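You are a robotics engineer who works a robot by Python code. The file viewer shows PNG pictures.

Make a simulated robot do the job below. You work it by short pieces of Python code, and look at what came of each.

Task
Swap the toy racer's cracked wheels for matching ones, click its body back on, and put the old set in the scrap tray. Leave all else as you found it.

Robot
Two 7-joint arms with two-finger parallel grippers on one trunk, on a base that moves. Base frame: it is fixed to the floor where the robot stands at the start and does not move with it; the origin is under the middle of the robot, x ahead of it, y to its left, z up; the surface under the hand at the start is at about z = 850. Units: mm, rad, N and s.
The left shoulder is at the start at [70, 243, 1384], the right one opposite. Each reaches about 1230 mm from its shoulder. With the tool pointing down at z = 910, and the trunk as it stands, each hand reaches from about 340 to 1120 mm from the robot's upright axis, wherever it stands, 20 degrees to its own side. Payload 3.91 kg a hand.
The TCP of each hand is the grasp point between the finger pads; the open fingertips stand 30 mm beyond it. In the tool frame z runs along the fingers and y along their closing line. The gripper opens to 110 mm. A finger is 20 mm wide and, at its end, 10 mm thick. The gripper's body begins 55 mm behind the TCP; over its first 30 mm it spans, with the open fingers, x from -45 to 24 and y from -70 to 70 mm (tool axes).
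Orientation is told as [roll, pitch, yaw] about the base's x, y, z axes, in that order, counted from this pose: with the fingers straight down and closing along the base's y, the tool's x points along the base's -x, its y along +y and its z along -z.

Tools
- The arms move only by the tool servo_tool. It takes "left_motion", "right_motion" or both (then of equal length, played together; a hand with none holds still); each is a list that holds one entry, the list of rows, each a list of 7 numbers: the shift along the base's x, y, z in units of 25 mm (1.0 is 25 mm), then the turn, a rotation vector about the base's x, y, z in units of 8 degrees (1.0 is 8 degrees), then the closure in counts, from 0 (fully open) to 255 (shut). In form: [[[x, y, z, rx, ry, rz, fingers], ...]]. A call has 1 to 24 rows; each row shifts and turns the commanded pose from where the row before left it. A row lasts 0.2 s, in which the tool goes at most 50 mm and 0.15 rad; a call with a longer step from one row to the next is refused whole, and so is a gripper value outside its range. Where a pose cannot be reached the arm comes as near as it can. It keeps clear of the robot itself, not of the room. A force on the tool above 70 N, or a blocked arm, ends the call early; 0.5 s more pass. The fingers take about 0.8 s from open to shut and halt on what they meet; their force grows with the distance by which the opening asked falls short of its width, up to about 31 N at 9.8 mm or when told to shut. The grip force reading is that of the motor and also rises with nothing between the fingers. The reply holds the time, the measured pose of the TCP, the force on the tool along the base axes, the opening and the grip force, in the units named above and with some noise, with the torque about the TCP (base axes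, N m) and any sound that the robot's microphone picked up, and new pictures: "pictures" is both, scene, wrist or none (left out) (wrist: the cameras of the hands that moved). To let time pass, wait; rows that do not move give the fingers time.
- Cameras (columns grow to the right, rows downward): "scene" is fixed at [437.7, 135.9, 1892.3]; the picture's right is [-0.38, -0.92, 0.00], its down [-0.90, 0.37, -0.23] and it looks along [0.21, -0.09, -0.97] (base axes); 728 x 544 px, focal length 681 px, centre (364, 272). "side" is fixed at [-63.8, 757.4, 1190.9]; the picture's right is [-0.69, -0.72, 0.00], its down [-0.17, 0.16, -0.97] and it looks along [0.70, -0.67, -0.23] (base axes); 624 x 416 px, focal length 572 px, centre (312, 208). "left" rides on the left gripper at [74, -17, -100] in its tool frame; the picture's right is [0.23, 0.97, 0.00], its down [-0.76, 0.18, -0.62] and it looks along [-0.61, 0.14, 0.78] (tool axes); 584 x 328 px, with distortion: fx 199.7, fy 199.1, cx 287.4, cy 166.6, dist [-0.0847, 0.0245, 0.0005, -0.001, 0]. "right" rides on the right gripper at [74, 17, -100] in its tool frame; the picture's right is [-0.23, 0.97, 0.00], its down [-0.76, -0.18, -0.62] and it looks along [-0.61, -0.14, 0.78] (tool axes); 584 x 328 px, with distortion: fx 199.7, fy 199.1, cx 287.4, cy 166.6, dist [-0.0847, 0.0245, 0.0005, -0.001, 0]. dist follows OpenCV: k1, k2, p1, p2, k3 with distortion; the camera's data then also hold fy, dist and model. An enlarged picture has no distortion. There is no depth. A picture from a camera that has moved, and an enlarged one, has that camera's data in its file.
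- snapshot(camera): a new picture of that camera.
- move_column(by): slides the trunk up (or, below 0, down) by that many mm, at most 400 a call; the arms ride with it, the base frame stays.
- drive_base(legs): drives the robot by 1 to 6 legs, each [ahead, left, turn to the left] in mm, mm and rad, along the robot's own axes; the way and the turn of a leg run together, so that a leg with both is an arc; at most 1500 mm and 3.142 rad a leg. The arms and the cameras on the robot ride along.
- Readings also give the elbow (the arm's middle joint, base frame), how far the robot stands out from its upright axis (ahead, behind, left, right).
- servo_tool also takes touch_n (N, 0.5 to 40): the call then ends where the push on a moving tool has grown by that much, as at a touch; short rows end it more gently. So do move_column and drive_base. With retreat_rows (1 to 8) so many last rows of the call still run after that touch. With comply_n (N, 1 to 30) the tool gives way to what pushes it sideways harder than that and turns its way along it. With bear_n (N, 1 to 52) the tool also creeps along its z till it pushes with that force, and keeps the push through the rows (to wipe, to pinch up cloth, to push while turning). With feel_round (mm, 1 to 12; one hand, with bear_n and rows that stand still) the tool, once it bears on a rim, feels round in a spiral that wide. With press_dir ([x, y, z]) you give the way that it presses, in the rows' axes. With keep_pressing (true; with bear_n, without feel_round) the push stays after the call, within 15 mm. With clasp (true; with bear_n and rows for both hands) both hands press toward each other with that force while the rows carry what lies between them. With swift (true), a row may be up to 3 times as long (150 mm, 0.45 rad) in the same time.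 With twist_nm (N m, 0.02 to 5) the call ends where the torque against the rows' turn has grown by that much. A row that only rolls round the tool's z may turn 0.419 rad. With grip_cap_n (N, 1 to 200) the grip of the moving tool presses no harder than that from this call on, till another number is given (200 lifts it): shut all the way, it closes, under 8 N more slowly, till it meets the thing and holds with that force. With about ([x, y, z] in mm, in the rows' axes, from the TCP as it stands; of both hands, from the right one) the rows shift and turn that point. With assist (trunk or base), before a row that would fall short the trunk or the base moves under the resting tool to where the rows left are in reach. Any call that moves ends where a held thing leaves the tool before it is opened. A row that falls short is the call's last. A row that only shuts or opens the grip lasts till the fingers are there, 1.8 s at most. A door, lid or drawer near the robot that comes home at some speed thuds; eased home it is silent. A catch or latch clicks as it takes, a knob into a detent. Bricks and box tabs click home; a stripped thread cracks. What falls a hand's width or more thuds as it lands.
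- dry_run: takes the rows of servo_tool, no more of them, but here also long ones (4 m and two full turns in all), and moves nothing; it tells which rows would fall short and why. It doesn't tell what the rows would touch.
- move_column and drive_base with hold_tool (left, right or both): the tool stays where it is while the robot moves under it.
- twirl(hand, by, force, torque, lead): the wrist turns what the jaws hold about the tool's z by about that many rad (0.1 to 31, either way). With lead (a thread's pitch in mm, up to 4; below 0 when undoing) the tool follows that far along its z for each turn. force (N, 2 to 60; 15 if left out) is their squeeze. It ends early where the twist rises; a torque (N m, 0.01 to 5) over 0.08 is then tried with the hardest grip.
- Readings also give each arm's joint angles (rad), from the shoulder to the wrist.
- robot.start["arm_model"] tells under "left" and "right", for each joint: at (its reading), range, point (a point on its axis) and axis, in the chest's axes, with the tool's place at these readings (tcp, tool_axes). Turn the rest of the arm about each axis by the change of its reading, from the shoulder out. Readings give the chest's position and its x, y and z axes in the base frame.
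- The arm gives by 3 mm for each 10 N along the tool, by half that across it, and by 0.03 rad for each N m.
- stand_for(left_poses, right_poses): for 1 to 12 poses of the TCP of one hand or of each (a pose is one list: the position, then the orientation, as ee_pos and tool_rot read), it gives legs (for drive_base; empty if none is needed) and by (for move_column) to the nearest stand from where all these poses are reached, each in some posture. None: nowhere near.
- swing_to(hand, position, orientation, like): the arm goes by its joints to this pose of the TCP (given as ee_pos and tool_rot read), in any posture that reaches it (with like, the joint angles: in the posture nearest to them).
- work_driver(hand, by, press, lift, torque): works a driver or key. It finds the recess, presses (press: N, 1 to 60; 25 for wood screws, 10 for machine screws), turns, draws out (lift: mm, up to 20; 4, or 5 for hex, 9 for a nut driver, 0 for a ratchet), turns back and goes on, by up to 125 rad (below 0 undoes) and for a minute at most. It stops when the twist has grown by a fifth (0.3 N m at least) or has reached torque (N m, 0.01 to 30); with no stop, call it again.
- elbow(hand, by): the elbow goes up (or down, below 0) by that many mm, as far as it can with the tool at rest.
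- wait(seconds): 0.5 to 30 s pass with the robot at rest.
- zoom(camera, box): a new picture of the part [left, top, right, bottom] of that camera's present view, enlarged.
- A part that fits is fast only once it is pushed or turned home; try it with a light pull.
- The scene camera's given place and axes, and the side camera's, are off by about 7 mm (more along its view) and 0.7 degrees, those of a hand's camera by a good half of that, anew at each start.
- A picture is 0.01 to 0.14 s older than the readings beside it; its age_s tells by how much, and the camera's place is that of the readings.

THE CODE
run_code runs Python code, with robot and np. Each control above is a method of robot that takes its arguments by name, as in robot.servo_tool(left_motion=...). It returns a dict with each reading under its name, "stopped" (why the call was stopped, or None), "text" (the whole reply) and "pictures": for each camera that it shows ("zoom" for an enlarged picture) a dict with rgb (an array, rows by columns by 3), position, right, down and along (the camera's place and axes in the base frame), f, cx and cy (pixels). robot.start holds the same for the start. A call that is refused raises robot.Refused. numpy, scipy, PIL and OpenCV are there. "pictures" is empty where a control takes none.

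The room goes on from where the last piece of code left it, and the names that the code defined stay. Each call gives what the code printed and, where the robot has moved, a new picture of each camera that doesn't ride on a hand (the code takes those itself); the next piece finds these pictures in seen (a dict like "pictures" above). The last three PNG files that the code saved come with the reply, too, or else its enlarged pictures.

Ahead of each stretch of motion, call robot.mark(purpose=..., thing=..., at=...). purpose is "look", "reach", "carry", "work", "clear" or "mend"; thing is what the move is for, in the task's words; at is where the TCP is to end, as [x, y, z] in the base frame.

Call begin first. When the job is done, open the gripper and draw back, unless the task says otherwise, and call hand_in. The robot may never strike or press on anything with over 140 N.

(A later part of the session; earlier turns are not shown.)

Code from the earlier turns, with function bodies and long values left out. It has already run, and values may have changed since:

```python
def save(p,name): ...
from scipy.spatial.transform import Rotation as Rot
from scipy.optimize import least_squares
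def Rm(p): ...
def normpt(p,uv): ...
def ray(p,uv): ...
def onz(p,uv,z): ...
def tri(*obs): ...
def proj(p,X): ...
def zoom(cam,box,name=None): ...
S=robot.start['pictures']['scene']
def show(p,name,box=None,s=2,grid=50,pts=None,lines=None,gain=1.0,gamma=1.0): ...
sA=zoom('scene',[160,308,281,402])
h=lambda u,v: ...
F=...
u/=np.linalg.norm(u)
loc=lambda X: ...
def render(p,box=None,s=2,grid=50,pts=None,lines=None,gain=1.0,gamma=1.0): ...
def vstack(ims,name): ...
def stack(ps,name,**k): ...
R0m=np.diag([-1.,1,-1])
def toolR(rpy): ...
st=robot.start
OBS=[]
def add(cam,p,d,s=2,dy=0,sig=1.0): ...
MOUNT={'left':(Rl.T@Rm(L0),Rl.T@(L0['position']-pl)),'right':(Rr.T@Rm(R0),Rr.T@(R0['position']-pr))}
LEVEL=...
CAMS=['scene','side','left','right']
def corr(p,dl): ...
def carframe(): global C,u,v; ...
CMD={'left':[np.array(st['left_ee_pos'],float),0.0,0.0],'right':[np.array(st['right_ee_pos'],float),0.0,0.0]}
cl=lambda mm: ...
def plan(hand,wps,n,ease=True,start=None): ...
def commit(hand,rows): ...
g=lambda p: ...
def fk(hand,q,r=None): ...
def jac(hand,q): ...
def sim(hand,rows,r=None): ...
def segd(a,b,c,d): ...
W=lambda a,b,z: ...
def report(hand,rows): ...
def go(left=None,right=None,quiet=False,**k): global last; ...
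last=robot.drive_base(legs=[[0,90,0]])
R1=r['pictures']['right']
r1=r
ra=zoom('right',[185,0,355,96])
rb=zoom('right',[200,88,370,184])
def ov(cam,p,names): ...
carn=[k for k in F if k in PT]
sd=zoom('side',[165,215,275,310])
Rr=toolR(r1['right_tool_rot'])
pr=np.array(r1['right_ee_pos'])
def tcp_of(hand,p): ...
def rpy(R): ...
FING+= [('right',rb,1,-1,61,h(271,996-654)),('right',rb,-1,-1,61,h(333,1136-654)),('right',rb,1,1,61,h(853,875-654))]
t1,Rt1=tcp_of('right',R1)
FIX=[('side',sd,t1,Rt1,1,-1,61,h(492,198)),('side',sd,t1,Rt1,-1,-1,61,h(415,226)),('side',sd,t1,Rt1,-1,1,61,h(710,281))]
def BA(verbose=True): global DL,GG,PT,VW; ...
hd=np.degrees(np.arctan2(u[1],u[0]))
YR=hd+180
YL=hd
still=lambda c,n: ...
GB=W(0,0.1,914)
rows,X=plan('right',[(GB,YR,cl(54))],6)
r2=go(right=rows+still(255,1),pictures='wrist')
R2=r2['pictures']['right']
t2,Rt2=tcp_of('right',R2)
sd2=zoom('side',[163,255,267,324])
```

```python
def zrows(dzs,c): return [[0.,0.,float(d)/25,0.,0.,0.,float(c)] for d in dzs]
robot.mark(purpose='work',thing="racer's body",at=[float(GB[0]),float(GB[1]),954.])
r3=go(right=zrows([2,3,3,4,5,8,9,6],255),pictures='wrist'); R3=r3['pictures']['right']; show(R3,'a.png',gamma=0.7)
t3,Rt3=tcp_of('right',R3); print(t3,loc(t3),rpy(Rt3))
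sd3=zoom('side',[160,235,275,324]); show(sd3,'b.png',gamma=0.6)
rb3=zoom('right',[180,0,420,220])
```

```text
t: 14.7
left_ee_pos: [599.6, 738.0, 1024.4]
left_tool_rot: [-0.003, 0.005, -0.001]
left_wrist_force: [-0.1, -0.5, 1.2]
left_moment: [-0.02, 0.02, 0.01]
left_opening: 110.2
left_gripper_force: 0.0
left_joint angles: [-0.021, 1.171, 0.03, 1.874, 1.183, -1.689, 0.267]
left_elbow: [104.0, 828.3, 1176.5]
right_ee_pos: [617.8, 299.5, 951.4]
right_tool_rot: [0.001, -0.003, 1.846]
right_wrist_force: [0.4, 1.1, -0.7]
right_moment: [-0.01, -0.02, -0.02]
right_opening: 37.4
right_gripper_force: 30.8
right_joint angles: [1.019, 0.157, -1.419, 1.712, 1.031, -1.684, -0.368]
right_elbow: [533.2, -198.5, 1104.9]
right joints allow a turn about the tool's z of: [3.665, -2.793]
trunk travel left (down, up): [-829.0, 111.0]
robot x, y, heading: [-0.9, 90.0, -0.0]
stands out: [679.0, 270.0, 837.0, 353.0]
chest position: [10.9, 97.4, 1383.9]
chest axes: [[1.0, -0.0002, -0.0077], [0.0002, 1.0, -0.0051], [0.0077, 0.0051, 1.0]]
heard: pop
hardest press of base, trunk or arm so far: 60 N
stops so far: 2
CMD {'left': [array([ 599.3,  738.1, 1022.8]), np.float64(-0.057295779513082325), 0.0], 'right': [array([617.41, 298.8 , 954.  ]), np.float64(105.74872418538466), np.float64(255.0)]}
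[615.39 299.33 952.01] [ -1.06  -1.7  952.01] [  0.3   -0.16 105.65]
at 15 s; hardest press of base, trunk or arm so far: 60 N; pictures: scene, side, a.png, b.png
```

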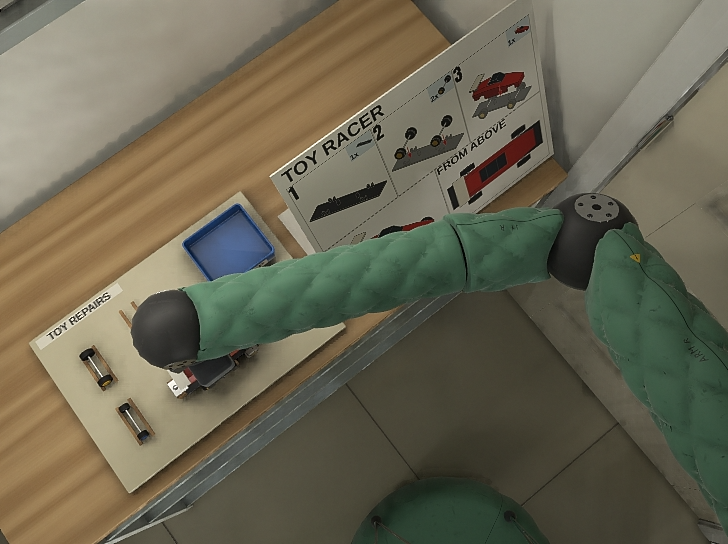

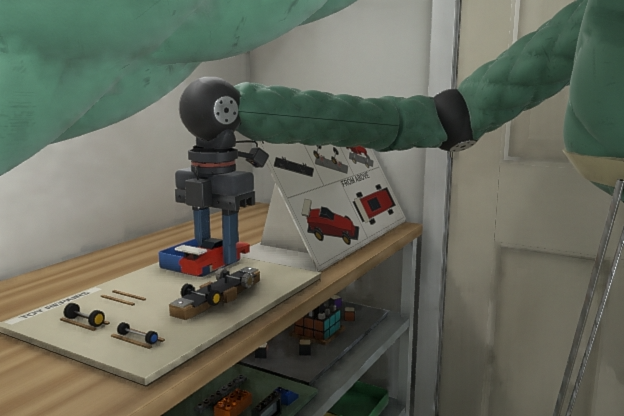

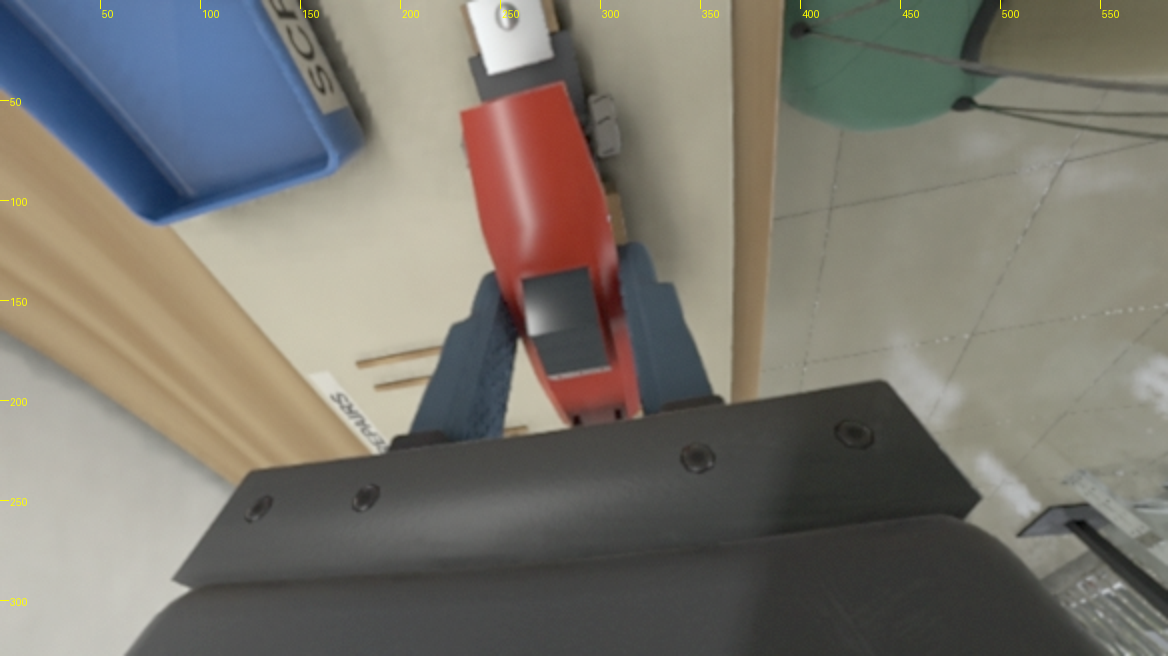

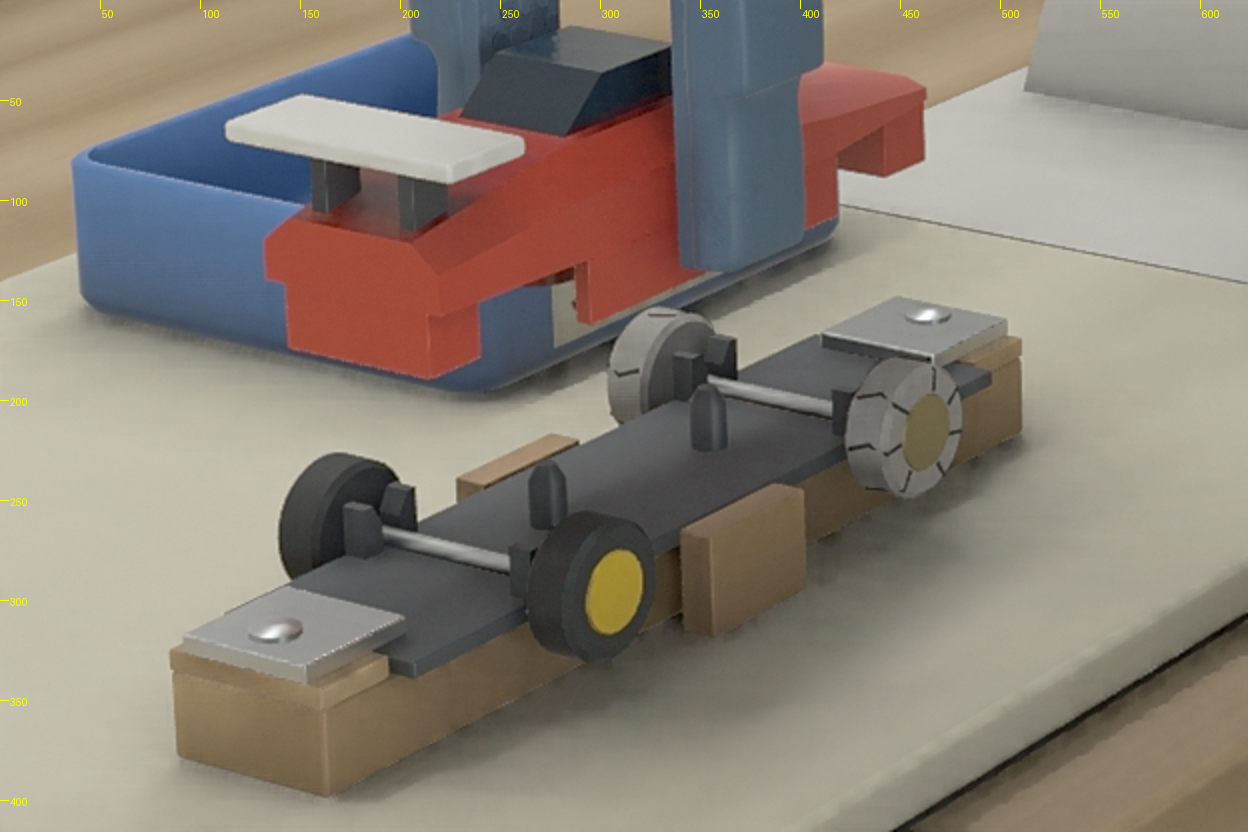

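```python
def elbow_circle(hand,tcp):
    p,a,t,T=fk(hand,np.array(last[hand+'_joint angles'])); Sh,E,Wr=p[1],p[3],p[5]
    l1,l2=np.linalg.norm(E-Sh),np.linalg.norm(Wr-E); Wn=np.array(tcp)+[0,0,190]; d=Wn-Sh; L=np.linalg.norm(d); d/=L
    a=(l1*l1-l2*l2+L*L)/(2*L); rr=np.sqrt(l1*l1-a*a); e1=np.cross(d,[0,0,1.])*(1 if hand=='right' else -1); e1/=np.linalg.norm(e1); e2=np.cross(d,e1); e2*=-np.sign(e2[2])
    return lambda th:Sh+a*d+rr*(np.cos(np.radians(th))*e1+np.sin(np.radians(th))*e2)
dn=np.array([-0.358,0.934,0]); door=lambda E:(E-np.array([648.6,-375.7,0]))@dn-89
for tcp in [(917.6,-165.3+180,1065),(617,299,953),(520,295,985),(425,290,990),(425,320,990),(440,310,990)]:
    f=elbow_circle('right',tcp); print(tcp,[(th,f(th).round(0),round(door(f(th)))) for th in (0,20,40,70)])
for tcp in [W(40,0,905),W(107,125,920),W(-160,100,900)]:
    f=elbow_circle('left',tcp); print(tcp,[(th,f(th).round(0),round(segd(f(th),tcp+[0,0,190],np.array([425,310,990.]),np.array([425,310,1180.])))) for th in (0,20,40)])
```

```text
(917.6, 14.699999999999989, 1065) [(0, array([ 572., -342., 1316.]), -30), (20, array([ 554., -328., 1220.]), -11), (40, array([ 532., -282., 1136.]), 40), (70, array([ 497., -166., 1052.]), 161)]
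(617, 299, 953) [(0, array([ 594., -188., 1255.]), 105), (20, array([ 549., -197., 1137.]), 113), (40, array([ 482., -171., 1034.]), 162), (70, array([358., -74., 933.]), 297)]
(520, 295, 985) [(0, array([ 597., -190., 1270.]), 102), (20, array([ 550., -204., 1140.]), 107), (40, array([ 474., -181., 1026.]), 155), (70, array([329., -87., 913.]), 296)]
(425, 290, 990) [(0, array([ 599., -171., 1270.]), 120), (20, array([ 548., -193., 1134.]), 118), (40, array([ 463., -181., 1014.]), 160), (70, array([ 296., -101.,  895.]), 294)]
(425, 320, 990) [(0, array([ 599., -140., 1271.]), 148), (20, array([ 551., -163., 1137.]), 145), (40, array([ 468., -152., 1018.]), 185), (70, array([303., -78., 901.]), 313)]
(440, 310, 990) [(0, array([ 599., -156., 1271.]), 134), (20, array([ 550., -176., 1137.]), 132), (40, array([ 468., -163., 1018.]), 174), (70, array([306., -84., 902.]), 306)]
[628.17 260.27 905.  ] [(0, array([ 433.,  703., 1224.]), 166), (20, array([ 366.,  687., 1098.]), 147), (40, array([300., 623., 988.]), 117)]
[766.66 229.72 920.  ] [(0, array([ 497.,  632., 1237.]), 239), (20, array([ 450.,  617., 1123.]), 214), (40, array([ 402.,  562., 1022.]), 171)]
[670.13 479.91 900.  ] [(0, array([ 305.,  795., 1224.]), 289), (20, array([ 255.,  759., 1102.]), 278), (40, array([221., 680., 996.]), 255)]
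at 15 s; hardest press of base, trunk or arm so far: 60 N; pictures: none, as the robot has not moved
```

```python
PARK=np.array([430.,280.,990.])
rowsR,X=plan('right',[((585,296,972),YR,255),(PARK,YR,255)],10)
rowsL,X=plan('left',[((610,500,1012),-40,cl(92)),(W(12,0,975),-72,cl(80)),(W(40,0,942),YL,cl(80))],20)
rowsR+=still(255,10)
print(np.abs(np.array(rowsL)).max(0)); d=robot.dry_run(left_motion=[rowsL],right_motion=[rowsR]); print(d['text'])
if 'every row' in d['text']:
    robot.mark(purpose='reach',thing="cracked wheels (the right hand holds the body aside)",at=W(40,0,904).tolist())
    r4=go(left=rowsL,right=rowsR,pictures='wrist'); L4=r4['pictures']['left']; show(L4,'a.png',gamma=0.7)
    t4,Rt4=tcp_of('left',L4); print(t4,loc(t4),rpy(Rt4))
    sd4=zoom('side',[160,235,275,324]); show(sd4,'b.png',gamma=0.6)
```

```text
[ 0.14  1.3   0.6   0.    0.    0.66 70.  ]
every row is in reach
t: 19.9
left_ee_pos: [626.0, 259.9, 946.0]
left_tool_rot: [0.002, -0.001, -1.296]
left_wrist_force: [-0.4, -0.1, 1.1]
left_moment: [0.02, 0.01, 0.04]
left_opening: 79.9
left_gripper_force: 0.0
left_joint angles: [0.656, 0.728, -0.958, 2.053, 0.949, -1.773, -0.246]
left_elbow: [345.8, 671.3, 1062.8]
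right_ee_pos: [431.1, 279.2, 988.7]
right_tool_rot: [0.001, -0.003, 1.846]
right_wrist_force: [-0.2, 0.0, 0.0]
right_moment: [-0.01, -0.04, -0.01]
right_opening: 37.4
right_gripper_force: 30.6
right_joint angles: [1.063, 0.168, -1.58, 2.084, 1.079, -1.728, 0.033]
right_elbow: [542.1, -206.6, 1121.0]
left joints allow a turn about the tool's z of: [2.967, -3.491]
right joints allow a turn about the tool's z of: [3.142, -3.142]
trunk travel left (down, up): [-829.0, 111.0]
robot x, y, heading: [-0.9, 90.0, -0.0]
stands out: [687.0, 270.0, 677.0, 369.0]
chest position: [11.2, 93.0, 1384.1]
chest axes: [[1.0, -0.0002, -0.0085], [0.0002, 1.0, -0.0027], [0.0085, 0.0027, 1.0]]
hardest press of base, trunk or arm so far: 60 N
stops so far: 2
CMD {'left': [array([628.17, 260.27, 942.  ]), np.float64(-74.25127581461534), np.float64(70.0)], 'right': [array([430., 280., 990.]), np.float64(105.74872418538466), np.float64(255.0)]}
[628.91 259.14 945.06] [ 41.29   0.4  945.06] [  0.01   0.11 -74.09]
at 20 s; hardest press of base, trunk or arm so far: 60 N; pictures: scene, side, a.png, b.png
```

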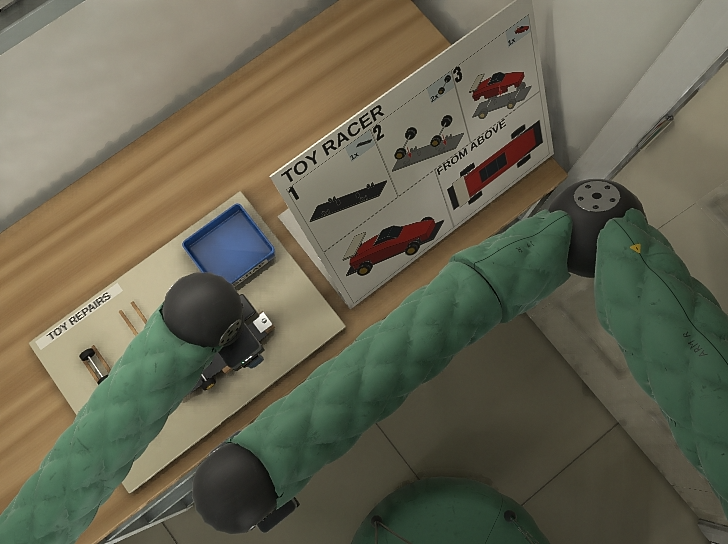

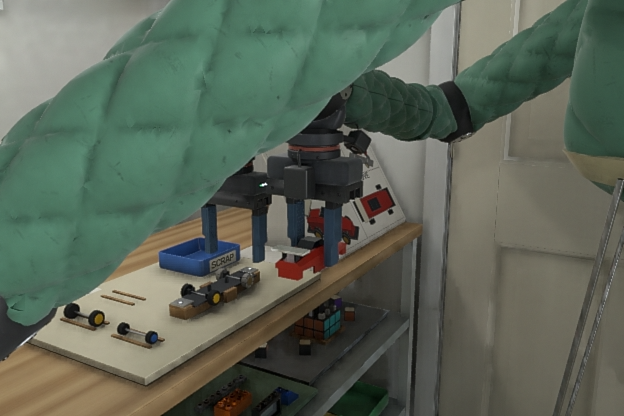

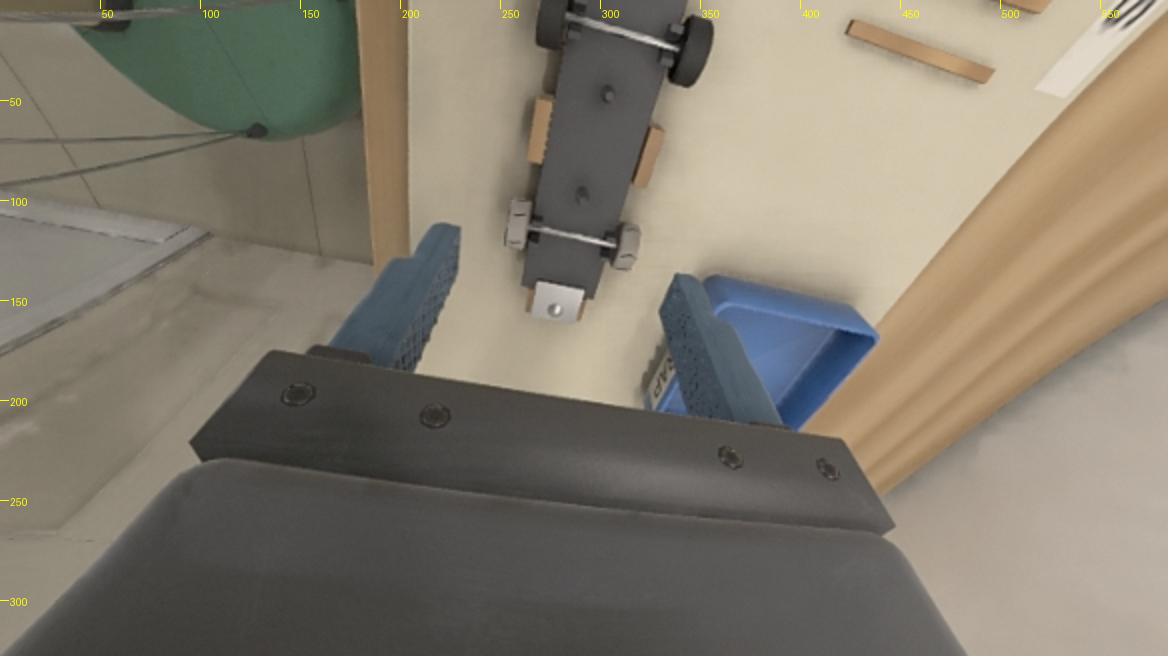

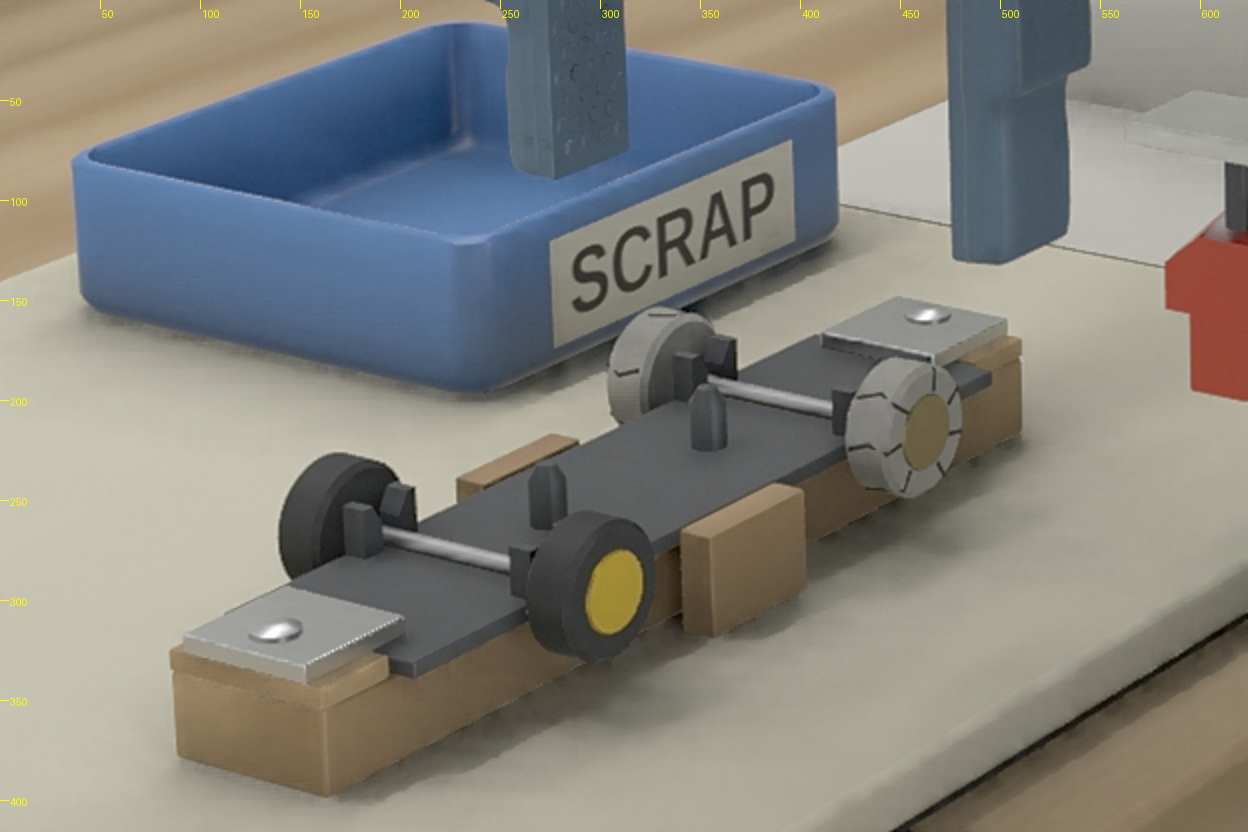

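```python
la=zoom('left',[210,85,360,170]); lb=zoom('left',[220,0,390,96]); lc=zoom('left',[400,0,520,68])
vstack([render(la,gamma=0.7),render(lb,gamma=0.7)],'a.png'); show(lc,'b.png')
print(la['position'],L4['position'])
print([robot.snapshot(camera='left')['pictures']['left']['position'] for i in range(2)])
for r,nm in ((st,'left'),(r4,'left'),(st,'right'),(r1,'right'),(r2,'right'),(r3,'right'),(r4,'right')):
    f=fk(nm,np.array(r[nm+'_joint angles']),r)[2]; print(nm,f,np.array(r[nm+'_ee_pos'])-f,tcp_of(nm,r['pictures'][nm])[0]-f)
```

```text
[ 592.2  325.1 1045.5] [ 592.2  325.1 1045.5]
[array([ 592.2,  325.1, 1045.5]), array([ 592.2,  325.1, 1045.5])]
left [ 591.27  645.05 1031.27] [ 9.53  4.65 -7.37] [ 9.62  3.85 -8.53]
left [618.58 255.43 952.58] [ 7.42  4.47 -6.58] [10.33  3.71 -7.52]
right [ 909.76  -89.08 1020.79] [ 8.74  4.28 -7.09] [ 8.03  4.71 -5.37]
right [611.78 292.79 983.69] [ 6.62  3.81 -5.99] [ 5.72  4.66 -5.28]
right [610.67 294.45 918.49] [ 9.23  1.85 -5.79] [ 6.42  3.66 -5.9 ]
right [610.57 294.56 957.87] [ 7.23  4.94 -6.47] [ 4.82  4.77 -5.86]
right [422.59 274.28 994.02] [ 8.51  4.92 -5.32] [ 7.52  6.25 -5.59]
at 20 s; hardest press of base, trunk or arm so far: 60 N; pictures: a.png, b.png
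```

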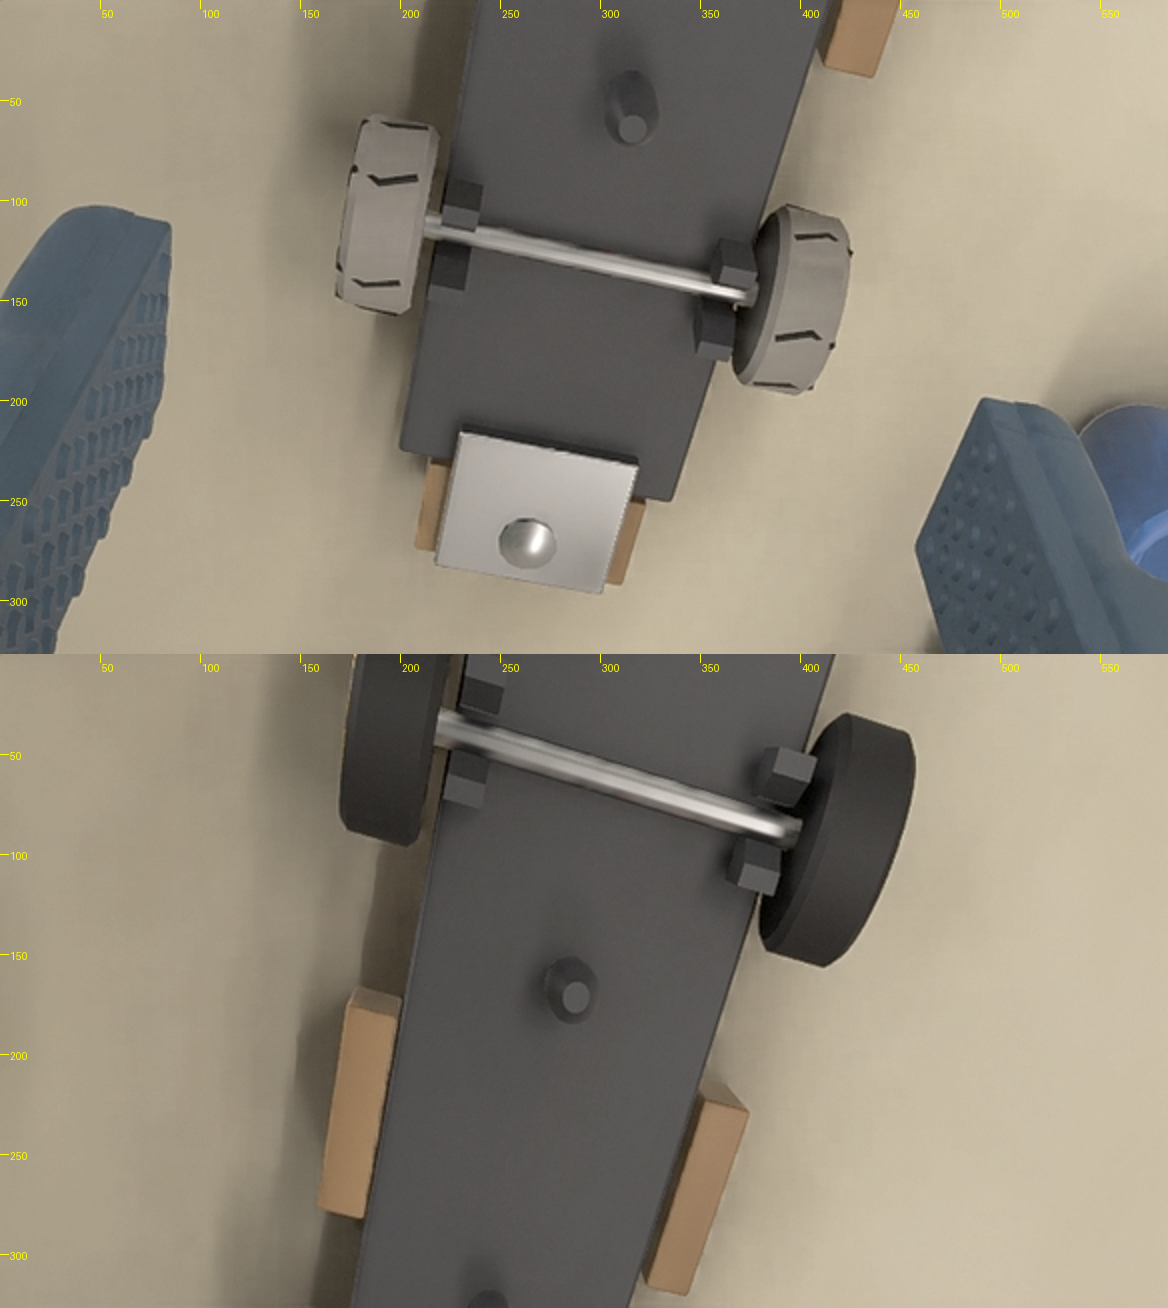

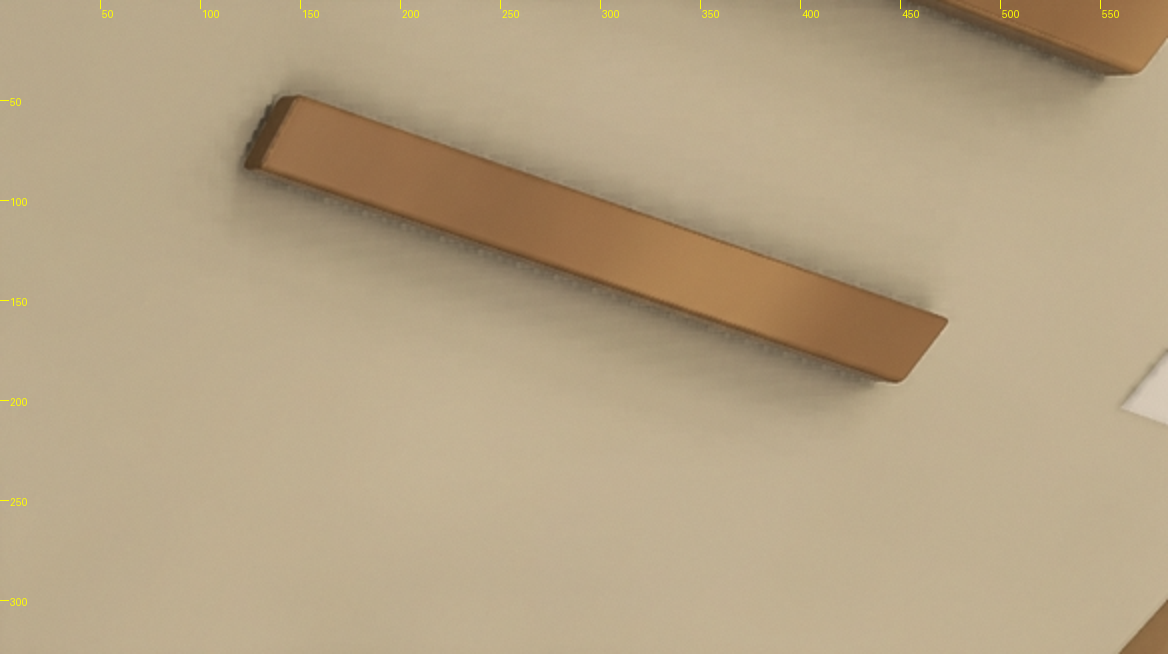

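```python
add('left',la,{'fplate_nr':(461,433),'fplate_fr':(638,465),'fplate_nf':(436,565),'fplate_ff':(602,593),'fscrew':(527,543),'post_f':(632,129),'ch2_fn':(400,448)})
add('left',lb,{'post_r':(576,997),'blk_tr':(347,1004),'blk_tf2':(318,1207),'fb_r':(748,1111),'fb_f':(686,1296)},dy=654)
add('left',lc,{'An':(281,132),'Af':(924.5,350.5)},sig=2.5)
add('side',sd4,{'blk_tr':(712,537),'blk_tf2':(803,490),'fb_r':(458,479),'fb_f':(556,434),'fplate_nr':(930,357),'fplate_fr':(822,334),'fplate_ff':(899,297),'post_f':(708,386),'post_r':(546,466),'ch2_fn':(990,372)})
FING+=[('left',la,1,-1,80,h(171,222)),('left',la,1,1,80,h(982,397)),('left',la,-1,1,80,h(915,548))]
FIX=[('side',sd,'right',R1,1,-1,61,h(492,198)),('side',sd,'right',R1,-1,-1,61,h(415,226)),('side',sd,'right',R1,-1,1,61,h(710,281)),
     ('side',sd4,'left',L4,1,1,80,h(554,179)),('side',sd4,'left',L4,-1,1,80,h(628,152)),('side',sd4,'left',L4,1,-1,80,h(953,259))]
LEVEL+=[['blk_tr','blk_tf2','fb_r','fb_f']]
def BA(verbose=True):
    global DL,PT,VW,GG
    cnt={}
    for o in OBS: cnt.setdefault(o[2],[]).append(o)
    names=[k for k in cnt if max(np.linalg.norm(o[1]['position']-cnt[k][0][1]['position']) for o in cnt[k])>15]; idx={k:i for i,k in enumerate(names)}
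    obs=[o for o in OBS if o[2] in idx]
    X0=np.array([tri(*[(corr(o[1],DL[o[0]]),o[3]) for o in cnt[k]])[0] for k in names])
    N=np.array([normpt(o[1],o[3])[:2] for o in obs]); Rs=np.array([Rm(o[1]) for o in obs]); Ps=np.array([o[1]['position'] for o in obs])
    ci=np.array([CAMS.index(o[0]) for o in obs]); pi=np.array([idx[o[2]] for o in obs]); Wt=np.array([o[1]['f']/o[4] for o in obs])
    keys=[]; key=lambda c,p:(c,)+tuple(np.round(p['position'],1))
    for o in obs:
        if o[0] in('left','right') and key(o[0],o[1]) not in keys: keys.append(key(o[0],o[1]))
    vi=np.array([keys.index(key(o[0],o[1])) if o[0] in('left','right') else -1 for o in obs]); nv=len(keys)
    FN=[normpt(f[1],f[5])[:2] for f in FING]
    def res(x,parts=False):
        dl=x[:24].reshape(4,6); g=x[24:27]; V=np.vstack([x[27:27+6*nv].reshape(nv,6),np.zeros(6)]); X=x[27+6*nv:].reshape(-1,3)
        dd=dl[ci]+V[vi]; Rd=Rot.from_rotvec(dd[:,3:]).as_matrix(); Rc=Rot.from_rotvec(dl[:,3:]).as_matrix()
        c=np.einsum('nji,nj->ni',Rs,X[pi]-Ps)-dd[:,:3]; c=np.einsum('nji,nj->ni',Rd,c)
        r1=((c[:,:2]/c[:,2:]-N)*Wt[:,None])
        r2=[]; tip=lambda sx,sy,op:np.array([sx*(9.7+g[0]),sy*(op/2+0.3+g[1]),30+g[2]])
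        for f,n in zip(FING,FN):
            Rmn,tm=MOUNT[f[0]]; j=CAMS.index(f[0])
            c=Rc[j].T@(Rmn.T@(tip(*f[2:5])-tm)-dl[j,:3]); r2.append((c[:2]/c[2]-n)*f[1]['f']/1.2)
        for cam,p,hand,hp,sx,sy,op,uv in FIX:
            t,R=tcp_of(hand,corr(hp,V[keys.index(key(hand,hp))]))
            j=CAMS.index(cam); c=Rc[j].T@(Rm(p).T@(t+R@tip(sx,sy,op)-p['position'])-dl[j,:3]); r2.append((c[:2]/c[2]-normpt(p,uv)[:2])*p['f']/1.2)
        pri=np.concatenate([dl[0]/[5,5,8,.009,.009,.009],dl[1]/[5,5,8,.009,.009,.009],dl[2]/[3,3,4,.006,.006,.006],dl[3]/[3,3,4,.006,.006,.006],g/[.5,.7,.5],(V[:-1]/[1,1,1,.002,.002,.002]).ravel()])
        r3=[]
        for G in LEVEL:
            z=np.array([X[idx[k],2] for k in G if k in idx]); r3+=list((z-z.mean())/0.15)
        if parts: return r1,np.array(r2)
        return np.concatenate([r1.ravel(),np.ravel(r2),pri,r3])
    x0=np.concatenate([np.concatenate([DL[c] for c in CAMS]),np.zeros(3+6*nv),X0.ravel()])
    s=least_squares(res,x0,x_scale='jac',loss='soft_l1',f_scale=2)
    DL=dict(zip(CAMS,s.x[:24].reshape(4,6))); PT=dict(zip(names,s.x[27+6*nv:].reshape(-1,3))); GG=s.x[24:27]; VW=dict(zip(keys,s.x[27:27+6*nv].reshape(nv,6)))
    r1,r2=res(s.x,True)
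    if verbose:
        for c in CAMS: print(c,DL[c][:3],np.degrees(DL[c][3:]))
        print('g',s.x[24:27],'rms',np.sqrt((r1**2).mean()),np.sqrt((r2**2).mean()))
        print('views',s.x[27:27+6*nv].reshape(nv,6)*[1,1,1,1000,1000,1000])
        for o,r in zip(obs,r1):
            if np.abs(r).max()>2.2: print('  bad',o[0],o[2],r)
vw=lambda c,p:VW.get((c,)+tuple(np.round(p['position'],1)),np.zeros(6))
true=lambda c,p:corr(p,DL[c]+vw(c,p))
ttcp=lambda c,p:tcp_of(c,corr(p,vw(c,p)))
BA(); carframe()
for k in ['hub_f','hub_r','post_f','post_r','ch2_fn','blk_tr','blk_tf2','fb_r','fb_f','jig_bn','yhub','yax_f','Cn']: print(k,PT[k],loc(PT[k]))
t4,Rt4=ttcp('left',L4); print('tcp',t4,loc(t4),rpy(Rt4))
zA=PT['hub_f'][2]
for q in [(426,224),(752,294)]: print('axle',loc(onz(true('left',la),h(*q),zA)))
for q in [(440,727-654),(795,834-654)]: print('rear axle',loc(onz(true('left',lb),h(*q),zA)))
print('hub now',loc(onz(true('side',sd4),h(926,431),zA)))
for q in [(183,243),(238,204),(274,251),(220,290)]: print('tray',loc(onz(true('scene',S),q,890)))
```

```text
scene [-0.54  3.42 -8.09] [-0.12 -0.29 -0.38]
side [-3.36  1.27  6.04] [0.4  0.22 0.01]
left [ 2.57  1.26 -3.8 ] [ 0.04  0.18 -0.03]
right [ 2.28 -2.1   4.4 ] [ 0.25  0.23 -0.03]
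g [-0.01  0.61 -0.02] rms 0.43852636497824127 0.3619877035094881
views [[ 0.13 -0.19  0.04 -0.17 -0.07 -0.26]
 [-1.65 -0.67 -0.18  0.86 -0.38 -0.8 ]
 [-0.95 -0.43 -0.93  0.75 -0.87  0.42]]
car [618.96 298.18 883.59] -74.08738598961244
hub_f [601.74 252.26 880.85] [ 39.43 -29.15 880.85]
hub_r [579.9  328.32 880.89] [-39.7  -29.3  880.89]
post_f [624.22 278.65 889.4 ] [ 20.22  -0.29 889.4 ]
post_r [613.5  317.12 888.68] [-19.71  -0.06 888.68]
ch2_fn [620.58 223.33 879.  ] [ 72.42 -18.96 879.  ]
blk_tr [590.9  302.29 879.06] [-11.65 -25.86 879.06]
blk_tf2 [597.64 279.64 879.05] [ 11.98 -25.58 879.05]
fb_r [640.38 316.48 879.02] [-11.73  25.61 879.02]
fb_f [646.95 293.57 879.01] [ 12.1   25.65 879.01]
jig_bn [581.15 378.04 862.57] [-87.17 -14.47 862.57]
yhub [642.97 471.29 873.19] [-159.89   70.55  873.19]
yax_f [690.75 485.03 873.34] [-160.01  120.27  873.34]
Cn [641.77 459.39 864.73] [-148.78   66.14  864.73]
tcp [627.5  259.49 945.46] [ 39.54  -2.39 945.46] [ -0.02   0.15 -74.14]
axle [ 39.83 -20.52 880.85]
axle [ 39.73  19.83 880.85]
rear axle [-39.31 -20.36 880.85]
rear axle [-39.38  20.04 880.85]
hub now [ 39.67 -29.4  880.85]
tray [ 53.47 173.48 890.  ]
tray [156.93 172.84 890.  ]
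tray [156.46  77.04 890.  ]
tray [ 55.89  77.99 890.  ]
at 20 s; hardest press of base, trunk or arm so far: 60 N; pictures: none, as the robot has not moved
```

```python
hd=np.degrees(np.arctan2(u[1],u[0])); YL=hd
CMD['left'][0]=t4.copy(); CMD['left'][1]=rpy(Rt4)[2]
GA=W(39.8,-0.3,904.4)
rows,X=plan('left',[(GA,YL,cl(74))],5)
robot.mark(purpose='reach',thing="cracked wheels",at=GA.tolist())
r5=go(left=rows+still(255,1),pictures='wrist'); L5=r5['pictures']['left']
t5,Rt5=tcp_of('left',L5); print(t5,loc(t5),rpy(Rt5))
la5=zoom('left',[205,80,365,190]); show(la5,'a.png',gamma=0.7); lb5=zoom('left',[200,0,400,112])
sd5=zoom('side',[160,235,275,324]); show(sd5,'b.png',gamma=0.6)
```

```text
t: 22.2
left_ee_pos: [629.6, 262.1, 904.9]
left_tool_rot: [0.001, 0.003, -1.295]
left_wrist_force: [-0.7, -0.7, -0.2]
left_moment: [-0.04, -0.02, 0.05]
left_opening: 57.3
left_gripper_force: 30.7
left_joint angles: [0.627, 0.723, -0.984, 2.005, 0.906, -1.717, -0.274]
left_elbow: [334.5, 667.6, 1051.7]
right_ee_pos: [431.1, 279.2, 988.7]
right_tool_rot: [0.001, -0.003, 1.846]
right_wrist_force: [-0.3, -0.7, -0.9]
right_moment: [-0.03, -0.03, -0.01]
right_opening: 37.4
right_gripper_force: 30.4
right_joint angles: [1.063, 0.168, -1.58, 2.084, 1.079, -1.728, 0.033]
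right_elbow: [542.1, -206.6, 1121.0]
left joints allow a turn about the tool's z of: [2.967, -3.491]
trunk travel left (down, up): [-829.0, 111.0]
robot x, y, heading: [-0.9, 90.0, -0.0]
stands out: [690.0, 270.0, 675.0, 369.0]
chest position: [11.1, 93.0, 1384.1]
chest axes: [[1.0, -0.0002, -0.0085], [0.0002, 1.0, -0.0027], [0.0085, 0.0027, 1.0]]
hardest press of base, trunk or arm so far: 60 N
stops so far: 2
CMD {'left': [array([629.58, 259.82, 904.4 ]), np.float64(-74.08738598961244), np.float64(255.0)], 'right': [array([430., 280., 990.]), np.float64(105.74872418538466), np.float64(255.0)]}
[631.05 262.38 903.85] [ 37.74   1.81 903.85] [ -0.04   0.42 -74.02]
at 22 s; hardest press of base, trunk or arm so far: 60 N; pictures: scene, side, a.png, b.png
```

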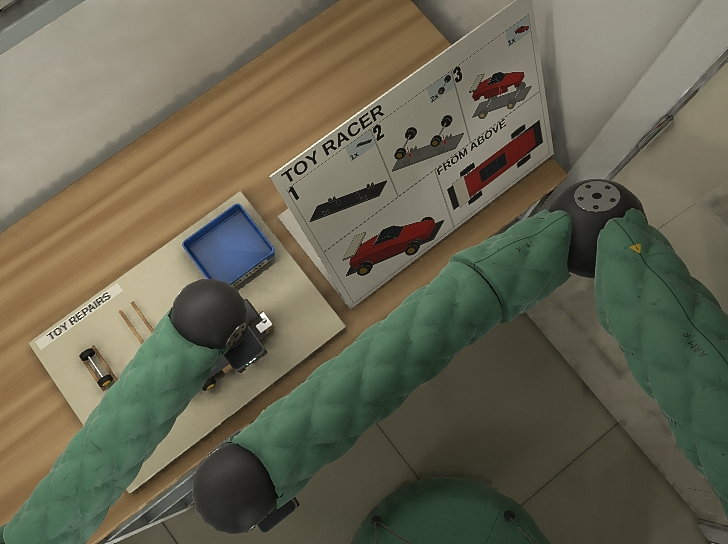

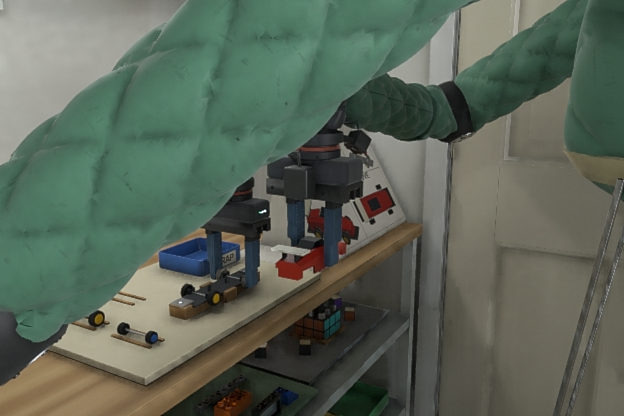

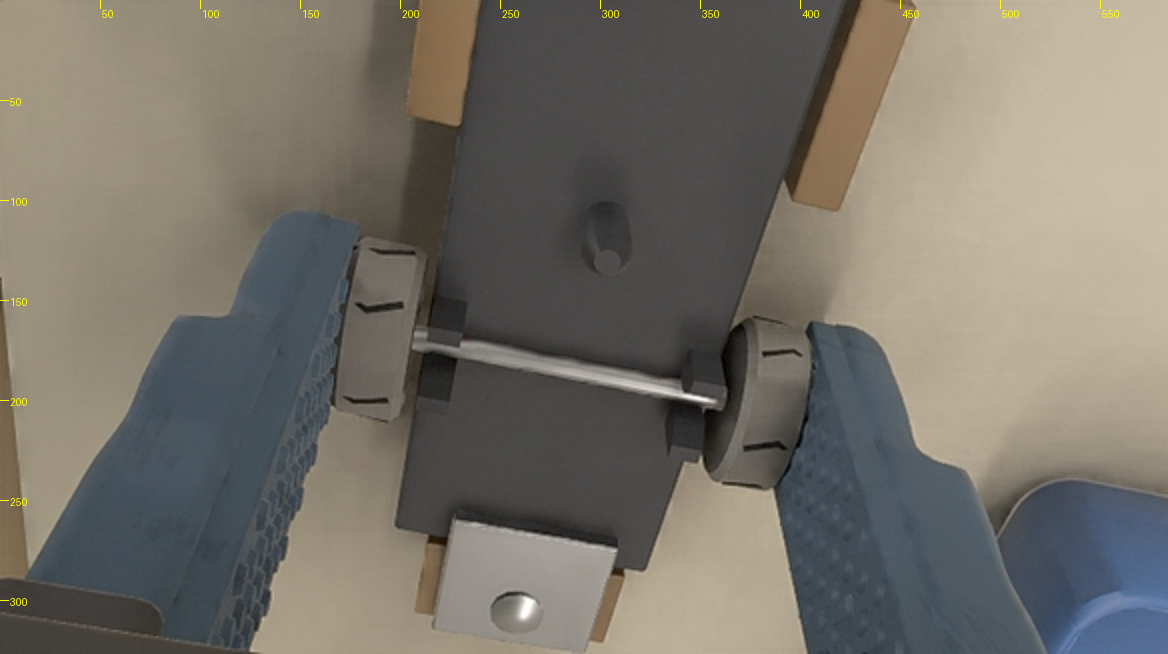

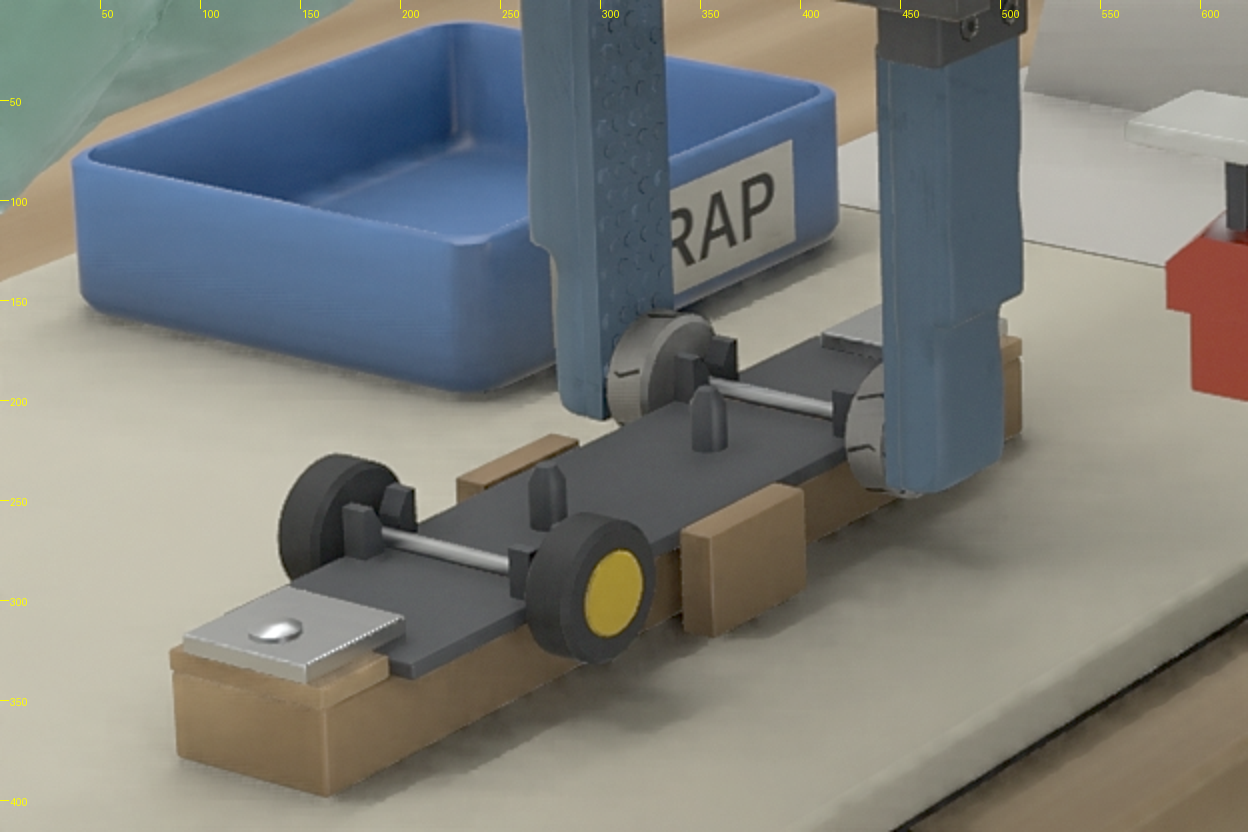

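```python
robot.mark(purpose='work',thing="cracked wheels",at=(GA+[0,0,36]).tolist())
r6=go(left=zrows([2,3,3,4,5,7,7,5],255),pictures='wrist'); L6=r6['pictures']['left']
la6=zoom('left',[205,80,365,190]); show(la6,'a.png',gamma=0.7); lb6=zoom('left',[200,0,400,112])
sd6=zoom('side',[160,235,275,324]); show(sd6,'b.png',gamma=0.6)
```

```text
t: 24.1
left_ee_pos: [629.8, 261.0, 940.7]
left_tool_rot: [0.001, 0.003, -1.295]
left_wrist_force: [-0.3, -0.5, 0.3]
left_moment: [0.0, 0.05, 0.0]
left_opening: 57.3
left_gripper_force: 31.1
left_joint angles: [0.654, 0.726, -0.962, 2.042, 0.944, -1.768, -0.253]
left_elbow: [344.3, 667.6, 1060.4]
right_ee_pos: [431.1, 279.2, 988.7]
right_tool_rot: [0.001, -0.003, 1.846]
right_wrist_force: [-1.0, 0.0, -0.1]
right_moment: [-0.01, 0.01, 0.01]
right_opening: 37.4
right_gripper_force: 30.4
right_joint angles: [1.063, 0.168, -1.58, 2.084, 1.079, -1.728, 0.033]
right_elbow: [542.1, -206.6, 1121.0]
left joints allow a turn about the tool's z of: [2.967, -3.491]
trunk travel left (down, up): [-829.0, 111.0]
robot x, y, heading: [-0.9, 90.0, -0.0]
stands out: [690.0, 270.0, 677.0, 369.0]
chest position: [11.2, 93.0, 1384.1]
chest axes: [[1.0, -0.0002, -0.0085], [0.0001, 1.0, -0.0027], [0.0085, 0.0027, 1.0]]
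hardest press of base, trunk or arm so far: 60 N
stops so far: 2
CMD {'left': [array([629.58, 259.82, 940.4 ]), np.float64(-74.08738598961244), np.float64(255.0)], 'right': [array([430., 280., 990.]), np.float64(105.74872418538466), np.float64(255.0)]}
at 24 s; hardest press of base, trunk or arm so far: 60 N; pictures: scene, side, a.png, b.png
```

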